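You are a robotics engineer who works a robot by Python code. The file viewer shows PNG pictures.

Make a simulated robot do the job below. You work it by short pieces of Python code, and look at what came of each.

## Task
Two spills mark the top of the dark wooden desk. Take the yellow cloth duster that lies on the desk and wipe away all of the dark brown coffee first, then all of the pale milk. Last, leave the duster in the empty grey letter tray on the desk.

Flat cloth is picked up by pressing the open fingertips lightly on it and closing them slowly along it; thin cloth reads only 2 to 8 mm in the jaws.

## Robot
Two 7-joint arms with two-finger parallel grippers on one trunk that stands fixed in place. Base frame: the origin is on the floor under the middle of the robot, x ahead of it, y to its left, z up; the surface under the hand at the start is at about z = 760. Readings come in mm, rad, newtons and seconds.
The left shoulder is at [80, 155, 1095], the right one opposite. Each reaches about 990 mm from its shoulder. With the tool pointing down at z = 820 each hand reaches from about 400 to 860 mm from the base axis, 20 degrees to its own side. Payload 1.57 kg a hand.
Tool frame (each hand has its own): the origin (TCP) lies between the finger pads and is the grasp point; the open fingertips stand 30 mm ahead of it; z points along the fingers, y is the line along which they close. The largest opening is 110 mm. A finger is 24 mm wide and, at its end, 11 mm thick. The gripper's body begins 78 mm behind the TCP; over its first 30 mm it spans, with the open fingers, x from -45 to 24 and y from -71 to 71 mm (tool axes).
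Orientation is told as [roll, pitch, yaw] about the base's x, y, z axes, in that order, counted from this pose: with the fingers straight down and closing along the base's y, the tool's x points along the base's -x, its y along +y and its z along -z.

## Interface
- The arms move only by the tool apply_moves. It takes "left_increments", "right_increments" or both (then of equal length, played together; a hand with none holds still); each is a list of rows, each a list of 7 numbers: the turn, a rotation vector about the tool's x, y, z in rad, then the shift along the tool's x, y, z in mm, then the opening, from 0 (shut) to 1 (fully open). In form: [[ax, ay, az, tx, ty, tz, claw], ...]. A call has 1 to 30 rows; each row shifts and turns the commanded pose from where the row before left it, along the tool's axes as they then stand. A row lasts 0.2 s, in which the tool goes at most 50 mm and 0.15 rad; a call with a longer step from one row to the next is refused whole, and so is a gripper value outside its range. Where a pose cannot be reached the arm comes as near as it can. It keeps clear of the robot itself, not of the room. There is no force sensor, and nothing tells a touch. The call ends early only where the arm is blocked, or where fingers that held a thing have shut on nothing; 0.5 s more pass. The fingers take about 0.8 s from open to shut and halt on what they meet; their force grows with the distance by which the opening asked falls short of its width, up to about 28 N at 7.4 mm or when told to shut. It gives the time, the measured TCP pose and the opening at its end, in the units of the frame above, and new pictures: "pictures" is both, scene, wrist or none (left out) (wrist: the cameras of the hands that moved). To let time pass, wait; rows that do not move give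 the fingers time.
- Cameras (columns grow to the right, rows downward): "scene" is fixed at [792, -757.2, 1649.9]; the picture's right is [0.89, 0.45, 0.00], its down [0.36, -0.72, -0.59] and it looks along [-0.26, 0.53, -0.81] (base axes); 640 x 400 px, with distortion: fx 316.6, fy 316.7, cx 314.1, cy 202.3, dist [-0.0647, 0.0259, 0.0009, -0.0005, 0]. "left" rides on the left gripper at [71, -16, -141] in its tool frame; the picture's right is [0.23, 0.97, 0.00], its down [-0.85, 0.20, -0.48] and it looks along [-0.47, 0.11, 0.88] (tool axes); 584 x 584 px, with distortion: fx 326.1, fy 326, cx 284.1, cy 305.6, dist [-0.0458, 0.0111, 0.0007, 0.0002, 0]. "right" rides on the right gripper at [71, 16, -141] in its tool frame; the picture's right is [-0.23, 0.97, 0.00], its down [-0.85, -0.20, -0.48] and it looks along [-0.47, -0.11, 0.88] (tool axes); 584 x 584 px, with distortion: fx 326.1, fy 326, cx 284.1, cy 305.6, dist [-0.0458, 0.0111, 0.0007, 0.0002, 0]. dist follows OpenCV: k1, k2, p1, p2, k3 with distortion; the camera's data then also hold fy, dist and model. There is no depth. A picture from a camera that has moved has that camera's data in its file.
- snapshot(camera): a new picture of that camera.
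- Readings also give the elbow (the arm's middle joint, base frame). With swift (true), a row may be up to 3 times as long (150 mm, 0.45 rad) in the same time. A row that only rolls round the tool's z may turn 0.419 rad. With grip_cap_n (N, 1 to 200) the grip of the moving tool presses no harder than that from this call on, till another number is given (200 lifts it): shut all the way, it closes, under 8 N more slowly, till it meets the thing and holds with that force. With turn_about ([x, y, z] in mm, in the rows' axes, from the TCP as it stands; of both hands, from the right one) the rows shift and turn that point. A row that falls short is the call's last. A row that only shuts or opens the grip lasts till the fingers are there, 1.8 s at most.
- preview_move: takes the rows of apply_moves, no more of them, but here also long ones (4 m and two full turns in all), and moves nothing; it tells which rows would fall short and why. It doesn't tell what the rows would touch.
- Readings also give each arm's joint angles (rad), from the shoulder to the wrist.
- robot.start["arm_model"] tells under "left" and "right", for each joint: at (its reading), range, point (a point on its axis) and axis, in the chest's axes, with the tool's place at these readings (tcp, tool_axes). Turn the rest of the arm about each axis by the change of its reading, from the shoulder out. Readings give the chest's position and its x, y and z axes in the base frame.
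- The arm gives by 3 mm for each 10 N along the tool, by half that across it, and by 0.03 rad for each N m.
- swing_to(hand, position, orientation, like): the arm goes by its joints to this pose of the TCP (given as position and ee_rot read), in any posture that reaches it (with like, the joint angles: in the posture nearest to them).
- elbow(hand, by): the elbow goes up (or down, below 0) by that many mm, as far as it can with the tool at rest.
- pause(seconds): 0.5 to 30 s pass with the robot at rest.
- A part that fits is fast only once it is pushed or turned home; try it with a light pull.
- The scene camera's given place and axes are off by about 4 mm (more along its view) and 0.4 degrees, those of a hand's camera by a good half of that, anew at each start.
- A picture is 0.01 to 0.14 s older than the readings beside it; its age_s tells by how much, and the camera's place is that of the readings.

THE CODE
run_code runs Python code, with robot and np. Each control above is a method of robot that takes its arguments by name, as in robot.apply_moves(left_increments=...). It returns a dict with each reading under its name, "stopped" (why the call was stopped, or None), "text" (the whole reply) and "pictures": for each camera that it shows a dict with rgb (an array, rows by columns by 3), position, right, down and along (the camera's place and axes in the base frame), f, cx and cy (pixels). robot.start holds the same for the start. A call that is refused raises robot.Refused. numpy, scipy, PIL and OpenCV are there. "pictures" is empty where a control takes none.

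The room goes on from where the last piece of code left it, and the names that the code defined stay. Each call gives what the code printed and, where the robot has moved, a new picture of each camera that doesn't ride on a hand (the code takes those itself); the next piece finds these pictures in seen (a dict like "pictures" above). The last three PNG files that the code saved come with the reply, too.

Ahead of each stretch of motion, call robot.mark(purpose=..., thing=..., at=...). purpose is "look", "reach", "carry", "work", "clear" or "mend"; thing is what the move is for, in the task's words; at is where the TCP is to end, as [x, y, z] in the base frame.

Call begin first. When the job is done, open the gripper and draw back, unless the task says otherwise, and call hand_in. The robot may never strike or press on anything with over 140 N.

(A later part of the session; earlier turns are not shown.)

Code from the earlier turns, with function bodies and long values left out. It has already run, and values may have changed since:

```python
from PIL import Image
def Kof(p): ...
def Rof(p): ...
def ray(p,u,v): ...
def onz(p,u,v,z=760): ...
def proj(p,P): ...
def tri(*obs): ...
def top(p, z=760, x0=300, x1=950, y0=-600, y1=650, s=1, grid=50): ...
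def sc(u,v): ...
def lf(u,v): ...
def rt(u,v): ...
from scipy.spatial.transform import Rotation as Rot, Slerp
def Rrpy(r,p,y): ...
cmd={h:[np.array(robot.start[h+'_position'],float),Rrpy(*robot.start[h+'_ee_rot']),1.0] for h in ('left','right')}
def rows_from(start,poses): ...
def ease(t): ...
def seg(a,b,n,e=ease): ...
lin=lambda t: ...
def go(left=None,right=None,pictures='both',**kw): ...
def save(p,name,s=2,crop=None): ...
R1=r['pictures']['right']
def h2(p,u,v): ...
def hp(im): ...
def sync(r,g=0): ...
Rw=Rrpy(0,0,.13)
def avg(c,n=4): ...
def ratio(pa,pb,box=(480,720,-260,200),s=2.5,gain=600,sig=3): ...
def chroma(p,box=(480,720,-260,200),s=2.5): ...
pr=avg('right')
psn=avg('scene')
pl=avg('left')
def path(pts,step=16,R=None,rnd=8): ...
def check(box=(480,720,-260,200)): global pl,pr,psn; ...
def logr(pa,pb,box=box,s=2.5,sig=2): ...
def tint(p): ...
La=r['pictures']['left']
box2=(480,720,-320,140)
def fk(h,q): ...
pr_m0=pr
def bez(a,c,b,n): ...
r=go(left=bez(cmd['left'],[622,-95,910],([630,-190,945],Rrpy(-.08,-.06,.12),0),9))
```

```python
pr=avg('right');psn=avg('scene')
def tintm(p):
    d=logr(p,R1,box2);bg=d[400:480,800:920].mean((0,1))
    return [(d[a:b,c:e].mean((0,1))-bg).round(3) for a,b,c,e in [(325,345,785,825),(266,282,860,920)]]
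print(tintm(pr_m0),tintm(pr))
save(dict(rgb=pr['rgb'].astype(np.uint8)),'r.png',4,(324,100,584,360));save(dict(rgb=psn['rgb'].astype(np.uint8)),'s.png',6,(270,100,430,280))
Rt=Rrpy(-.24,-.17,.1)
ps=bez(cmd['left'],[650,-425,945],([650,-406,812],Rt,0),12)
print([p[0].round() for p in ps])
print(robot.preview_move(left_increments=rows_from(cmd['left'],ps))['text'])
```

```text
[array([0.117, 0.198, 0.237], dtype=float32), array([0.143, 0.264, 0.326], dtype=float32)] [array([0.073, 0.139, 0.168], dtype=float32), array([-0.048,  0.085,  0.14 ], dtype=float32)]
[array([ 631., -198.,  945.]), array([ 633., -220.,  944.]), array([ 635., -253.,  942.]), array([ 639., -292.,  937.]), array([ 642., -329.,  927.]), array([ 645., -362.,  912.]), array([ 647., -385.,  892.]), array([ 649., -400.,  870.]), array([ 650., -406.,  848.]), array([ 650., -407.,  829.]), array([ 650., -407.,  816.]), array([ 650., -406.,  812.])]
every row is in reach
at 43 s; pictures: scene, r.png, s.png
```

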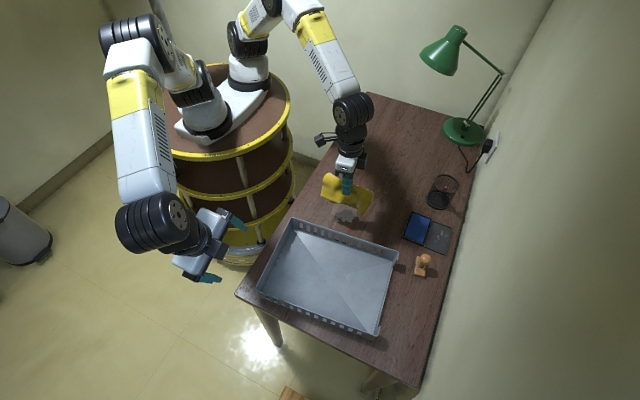

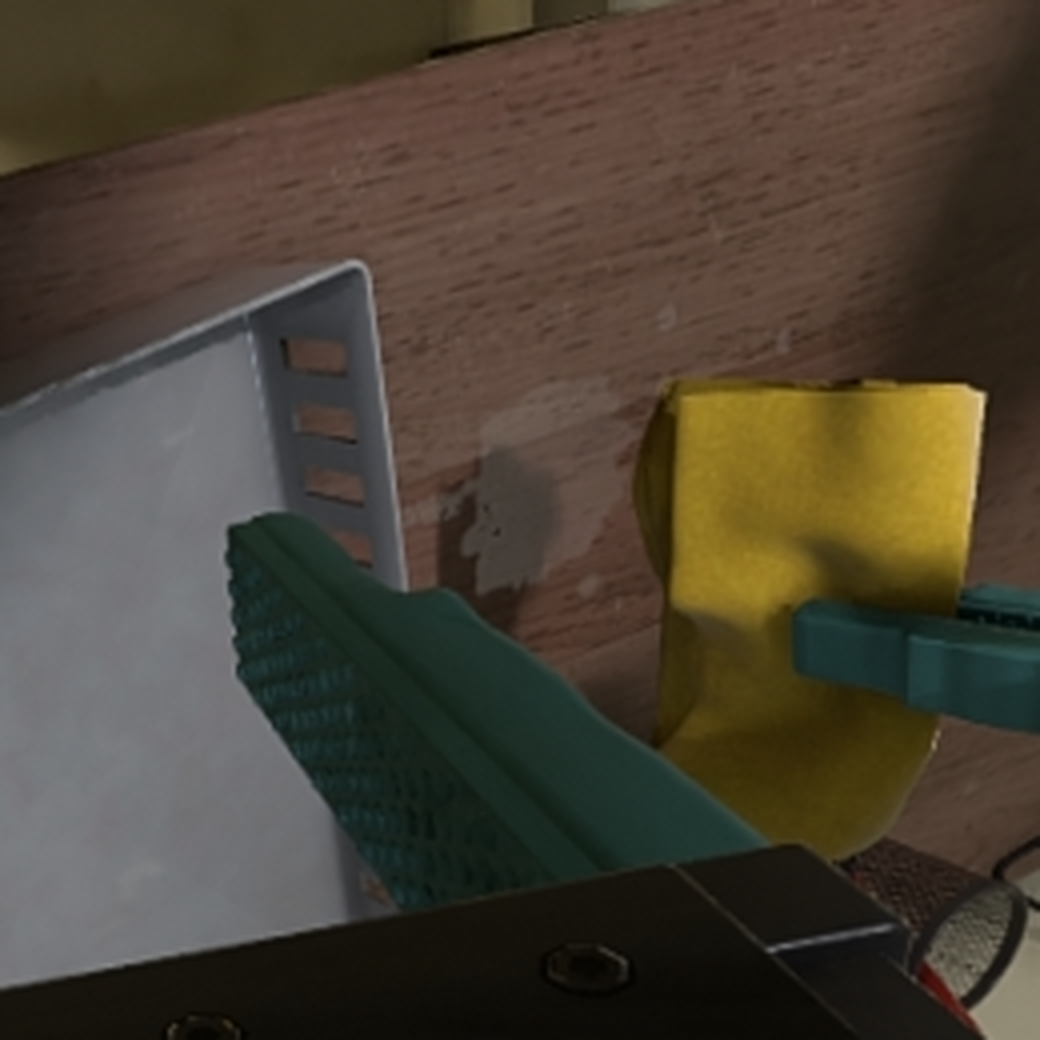

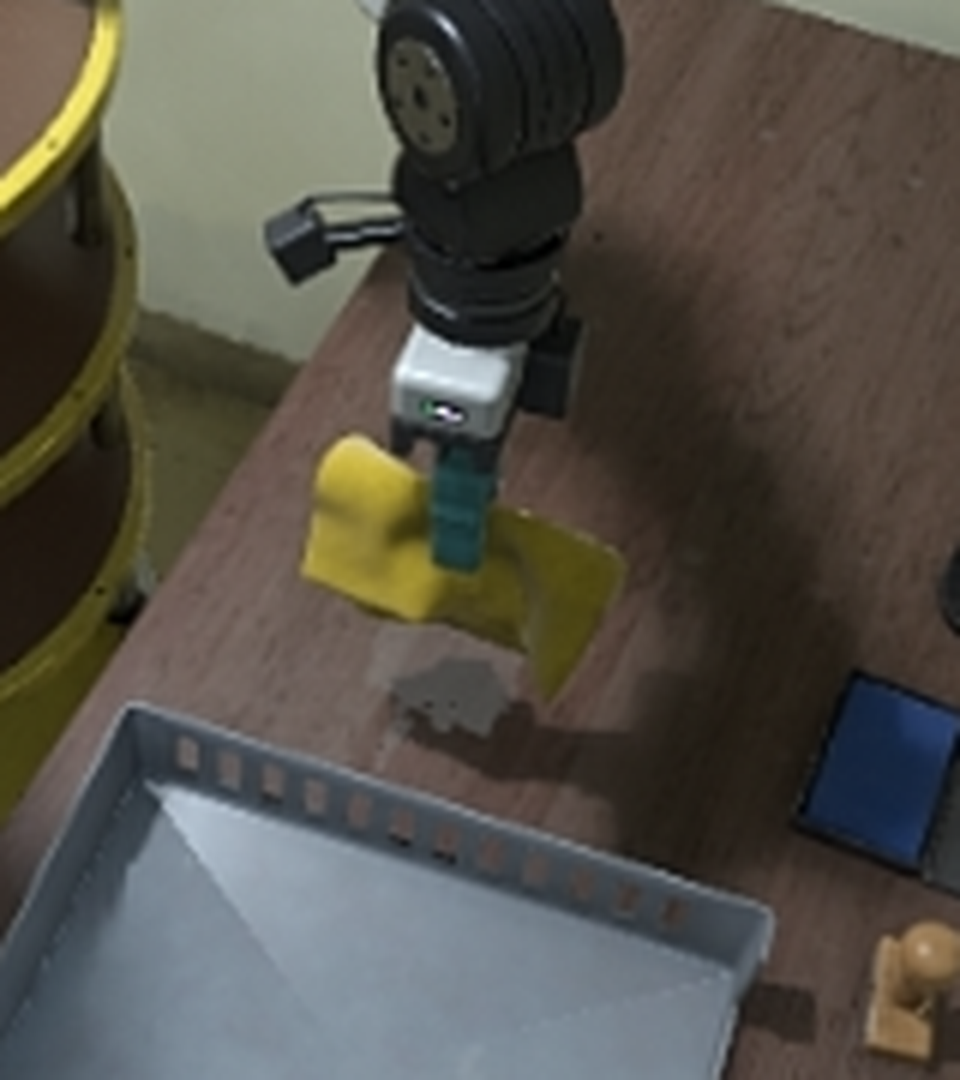

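```python
robot.mark(purpose='carry',thing='yellow cloth duster',at=[648,-402,818])
ps=path([(648,-402,945),(648,-402,818)],step=24,R=Rt,rnd=28)
# have the lean complete by the time the hand is over the tray
sl=Slerp([0,1],Rot.from_matrix([cmd['left'][1],Rt]))
ps=[(p,sl(float(np.clip((-190-p[1])/212,0,1))).as_matrix(),0) for p,_,_ in ps]
t=robot.preview_move(left_increments=rows_from(cmd['left'],ps))['text'];print(t,[p[0].round().tolist() for p in ps])
if 'every row' in t:
    r=go(left=ps)
    pr=avg('right');print(tintm(pr))
    save(r['pictures']['left'],'l.png');save(dict(rgb=pr['rgb'].astype(np.uint8)),'r.png',3,(184,100,584,400));save(r['pictures']['scene'],'s.png',5,(240,130,440,350))
```

```text
every row is in reach [[631.0, -201.0, 945.0], [633.0, -224.0, 945.0], [635.0, -247.0, 945.0], [637.0, -270.0, 945.0], [639.0, -293.0, 945.0], [641.0, -316.0, 945.0], [643.0, -339.0, 945.0], [645.0, -362.0, 944.0], [646.0, -384.0, 939.0], [648.0, -398.0, 921.0], [648.0, -401.0, 899.0], [648.0, -402.0, 876.0], [648.0, -402.0, 853.0], [648.0, -402.0, 830.0], [648.0, -402.0, 818.0]]
t 47.5 stopped None cmd [ 648. -402.  818.] meas [647.1, -402.0, 819.7] [-0.24, -0.171, 0.099] gap 6.5
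[array([-0.302, -0.175, -0.142], dtype=float32), array([-0.252, -0.082, -0.021], dtype=float32)]
at 48 s; pictures: scene, l.png, r.png, s.png
```

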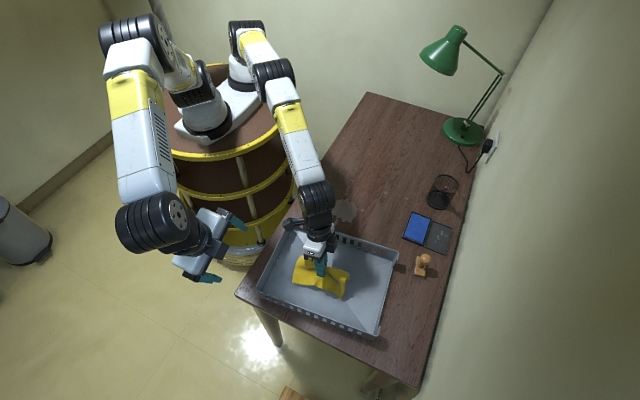

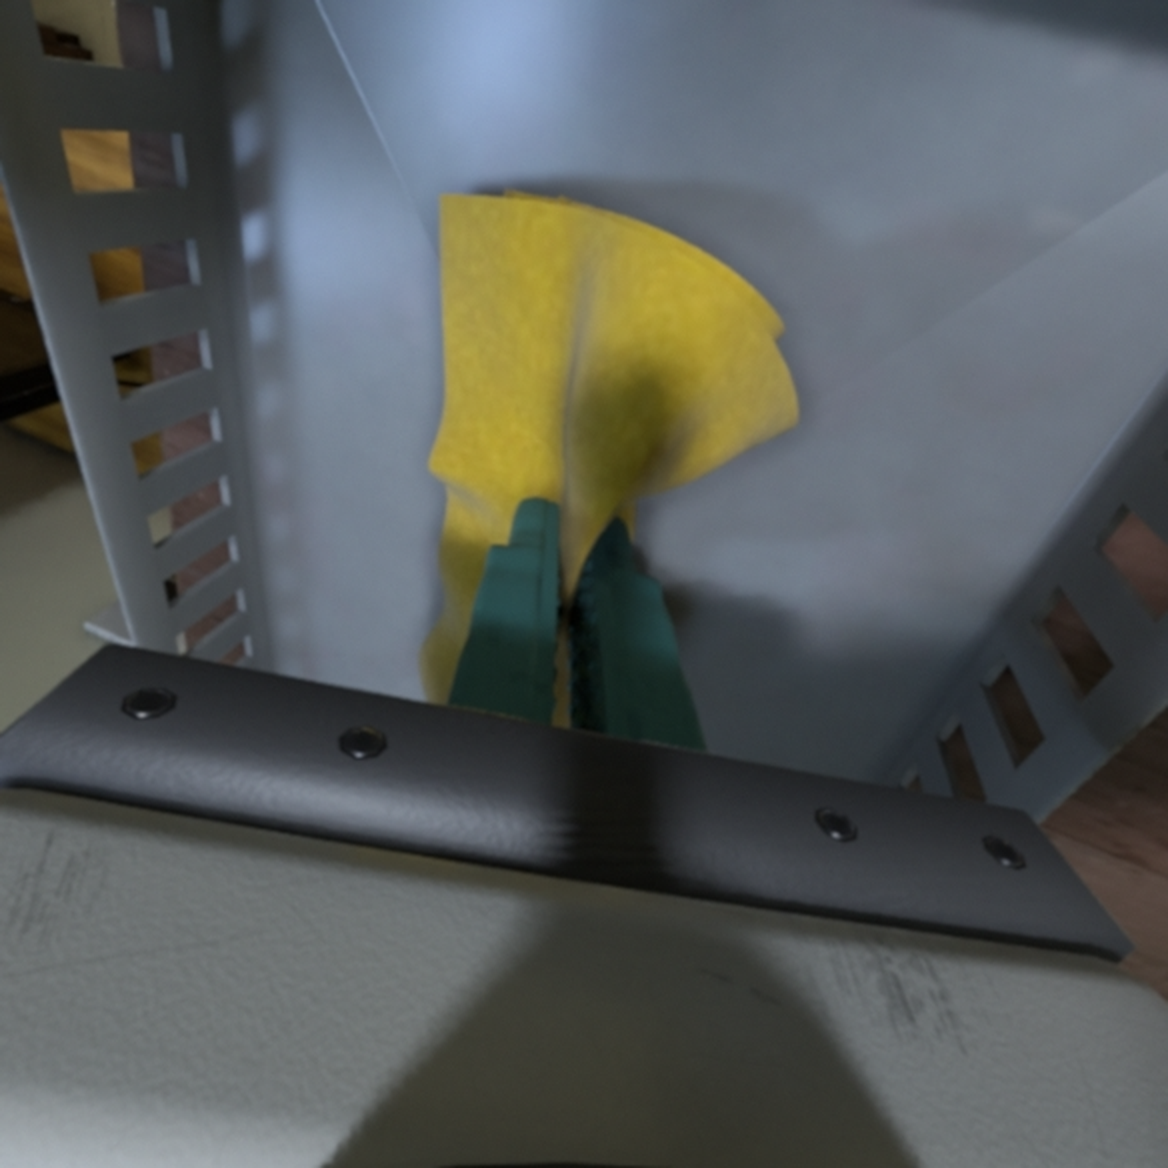

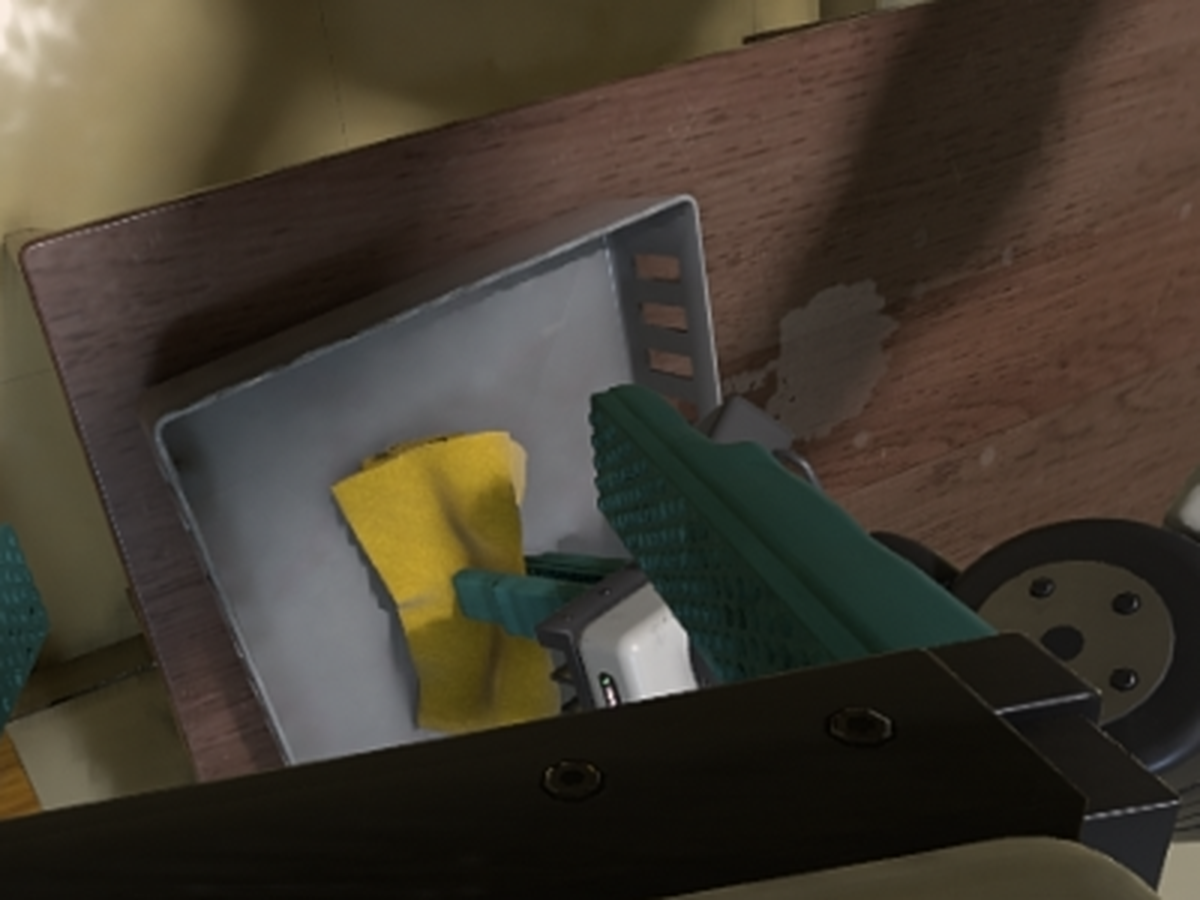

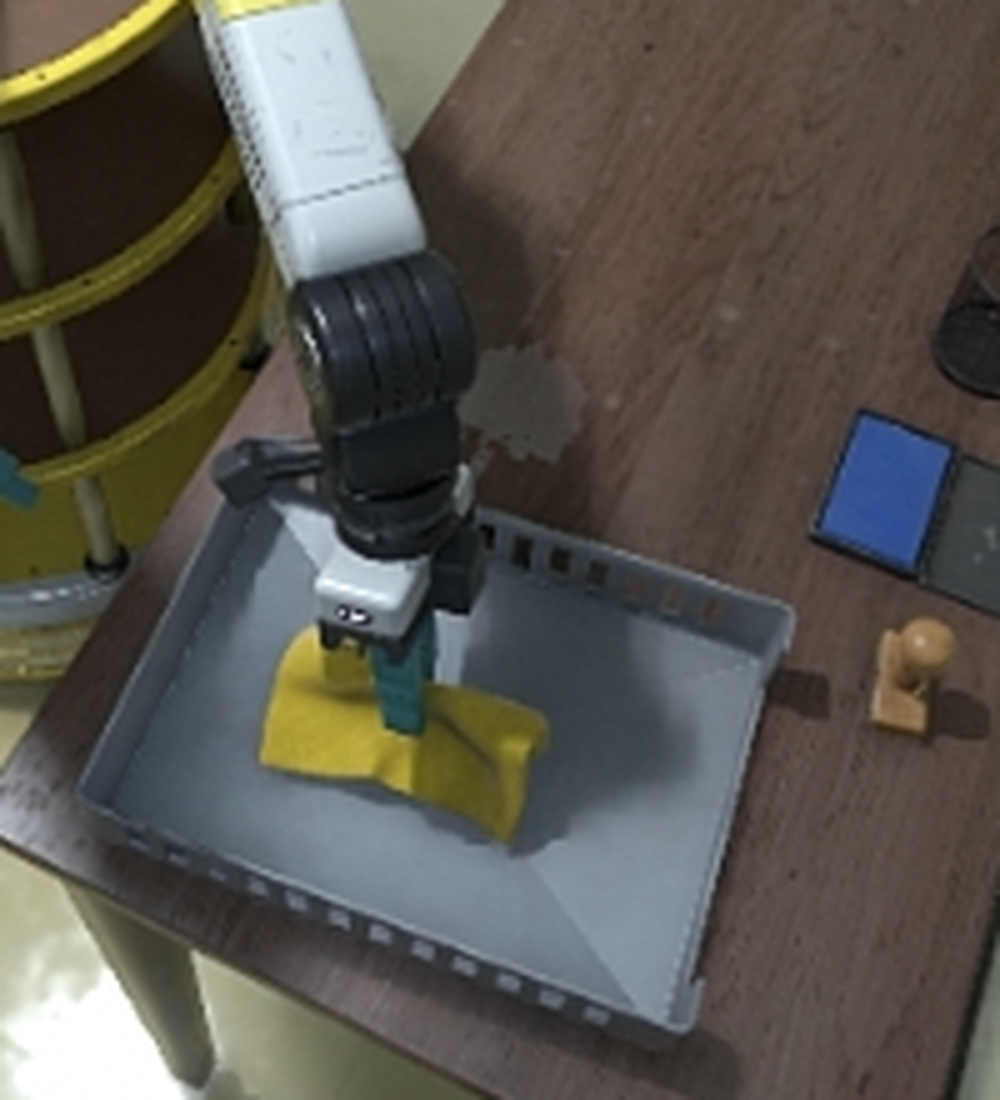

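```python
r=robot.pause(seconds=4);print(r['clock'])
pr2=avg('right');print(tintm(pr),tintm(pr2))
Image.fromarray(ratio(pr2,pr,box2,gain=1200)).save('d.png')
save(dict(rgb=np.hstack([pr['rgb'][130:280,410:584],pr2['rgb'][130:280,410:584]]).astype(np.uint8)),'r.png',4)
```

```text
51.5
[array([-0.302, -0.175, -0.142], dtype=float32), array([-0.252, -0.082, -0.021], dtype=float32)] [array([-0.415, -0.316, -0.302], dtype=float32), array([-0.367, -0.227, -0.185], dtype=float32)]
at 52 s; pictures: scene, d.png, r.png
```

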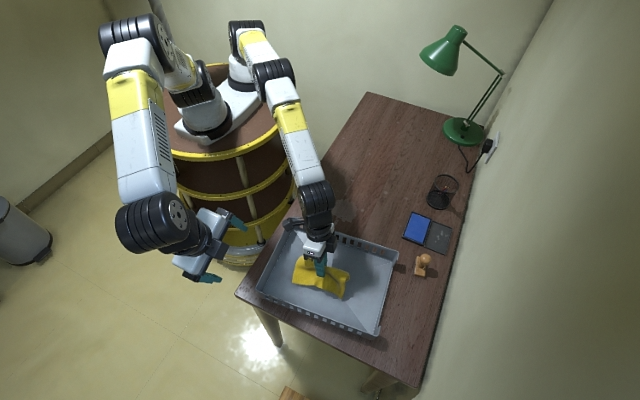

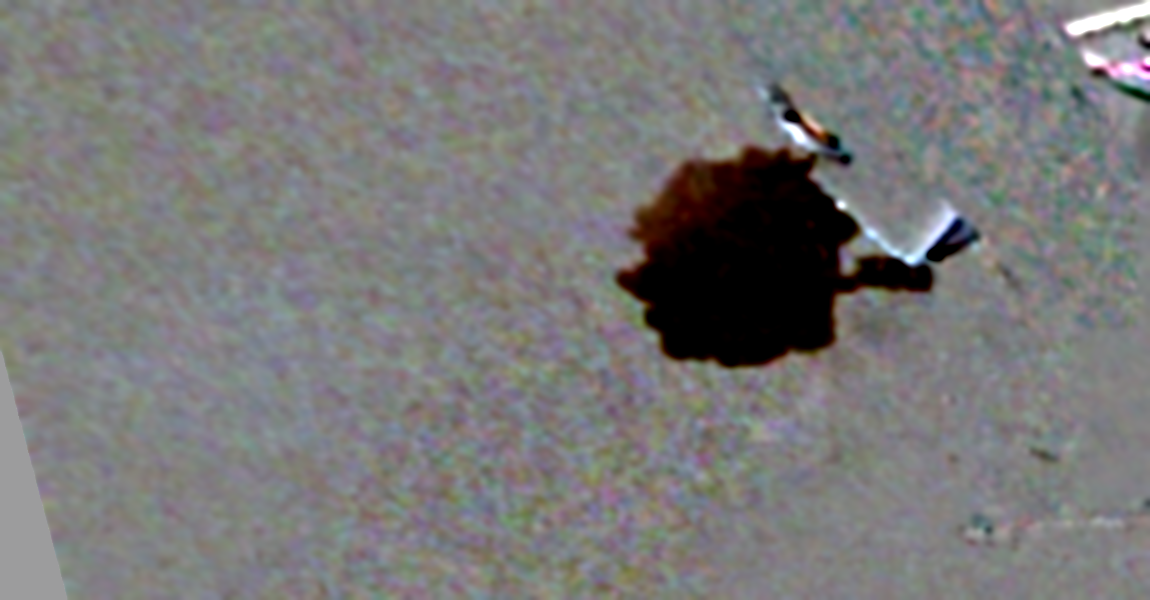

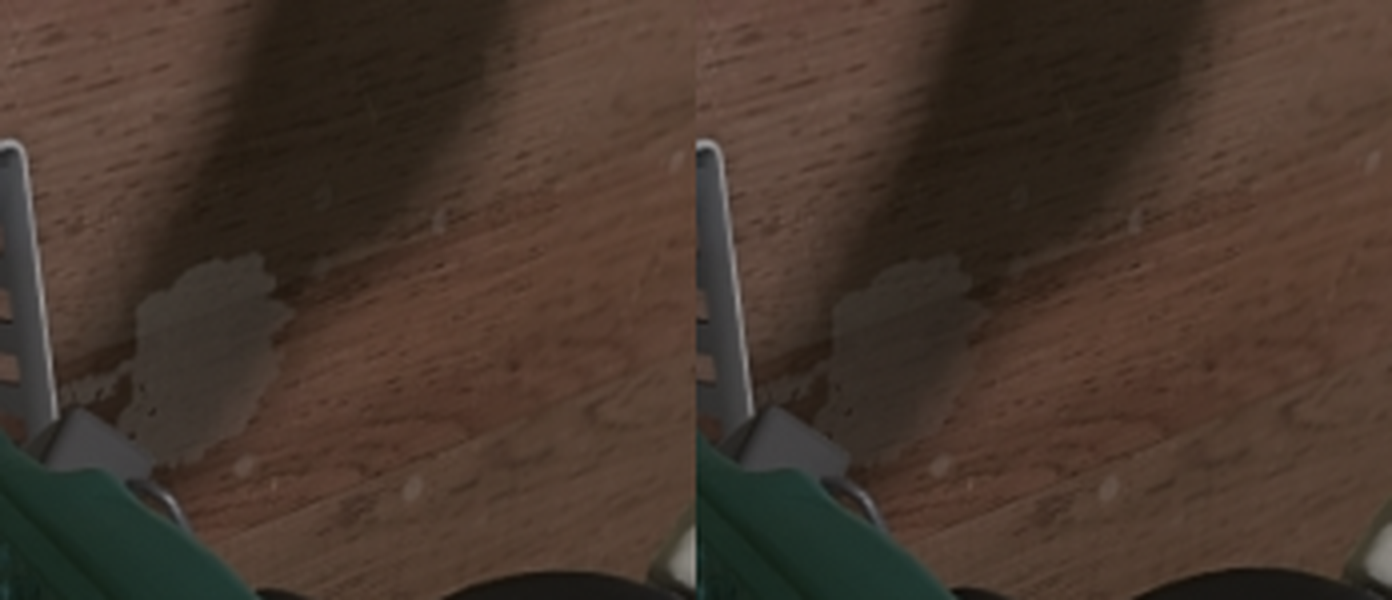

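```python
robot.mark(purpose='clear',thing='yellow cloth duster',at=[610,-340,990])
a=cmd['left'];b=(a[0]+np.array([0,0,3.]),a[1],.7)
ps=seg(a,b,3,lin)+[(b[0]+np.array([0,0,1.]),b[1],.7),(b[0]+np.array([0,0,2.]),b[1],.7)]
ps+=bez(ps[-1],[632,-380,915],([610,-340,990],Rt,.7),8)
r=go(left=ps)
save(r['pictures']['left'],'l.png');save(robot.snapshot(camera='right')['pictures']['right'],'r.png',3,(184,100,584,400));save(r['pictures']['scene'],'s.png',5,(240,130,440,350))
```

```text
t 54.5 stopped None cmd [ 610. -340.  990.] meas [607.3, -338.4, 988.7] [-0.242, -0.173, 0.1] gap 77.5
at 55 s; pictures: scene, l.png, r.png, s.png
```

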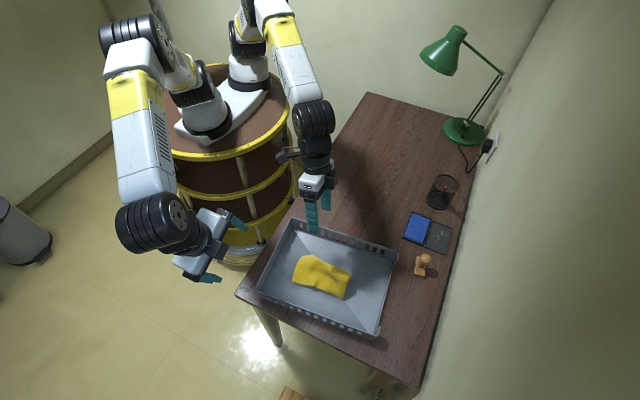

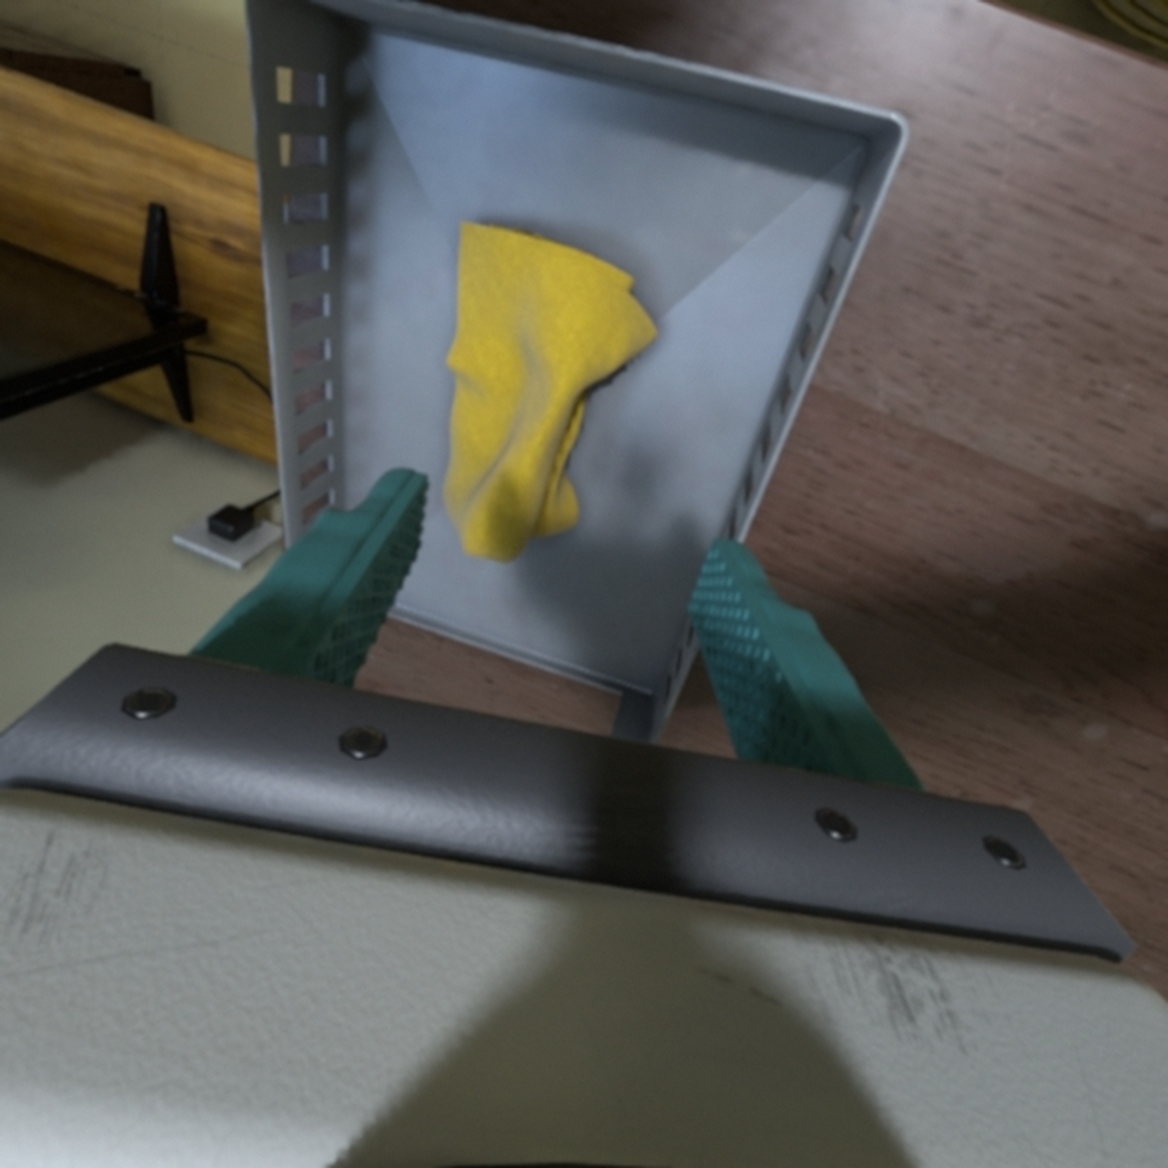

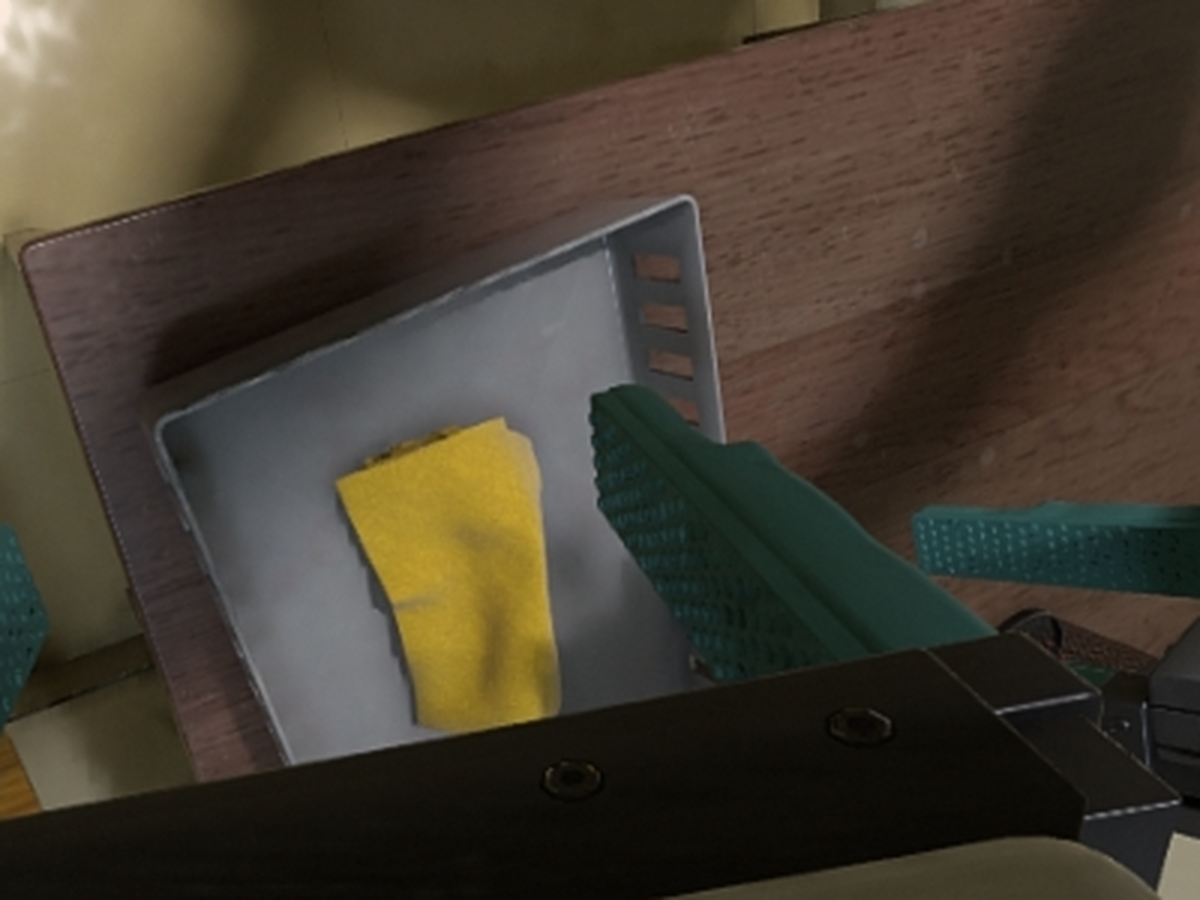

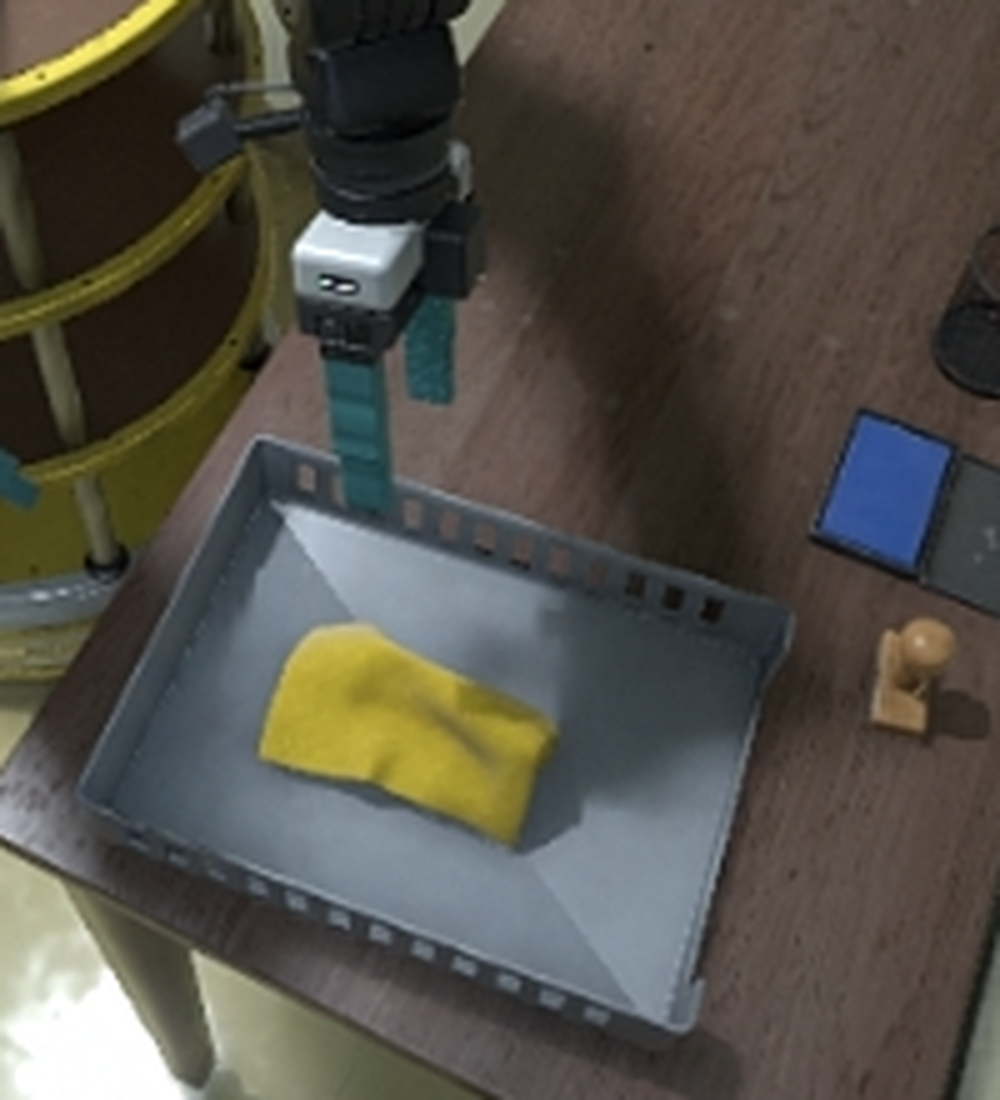

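Request:
hand_in()

```text
Handed in.
```

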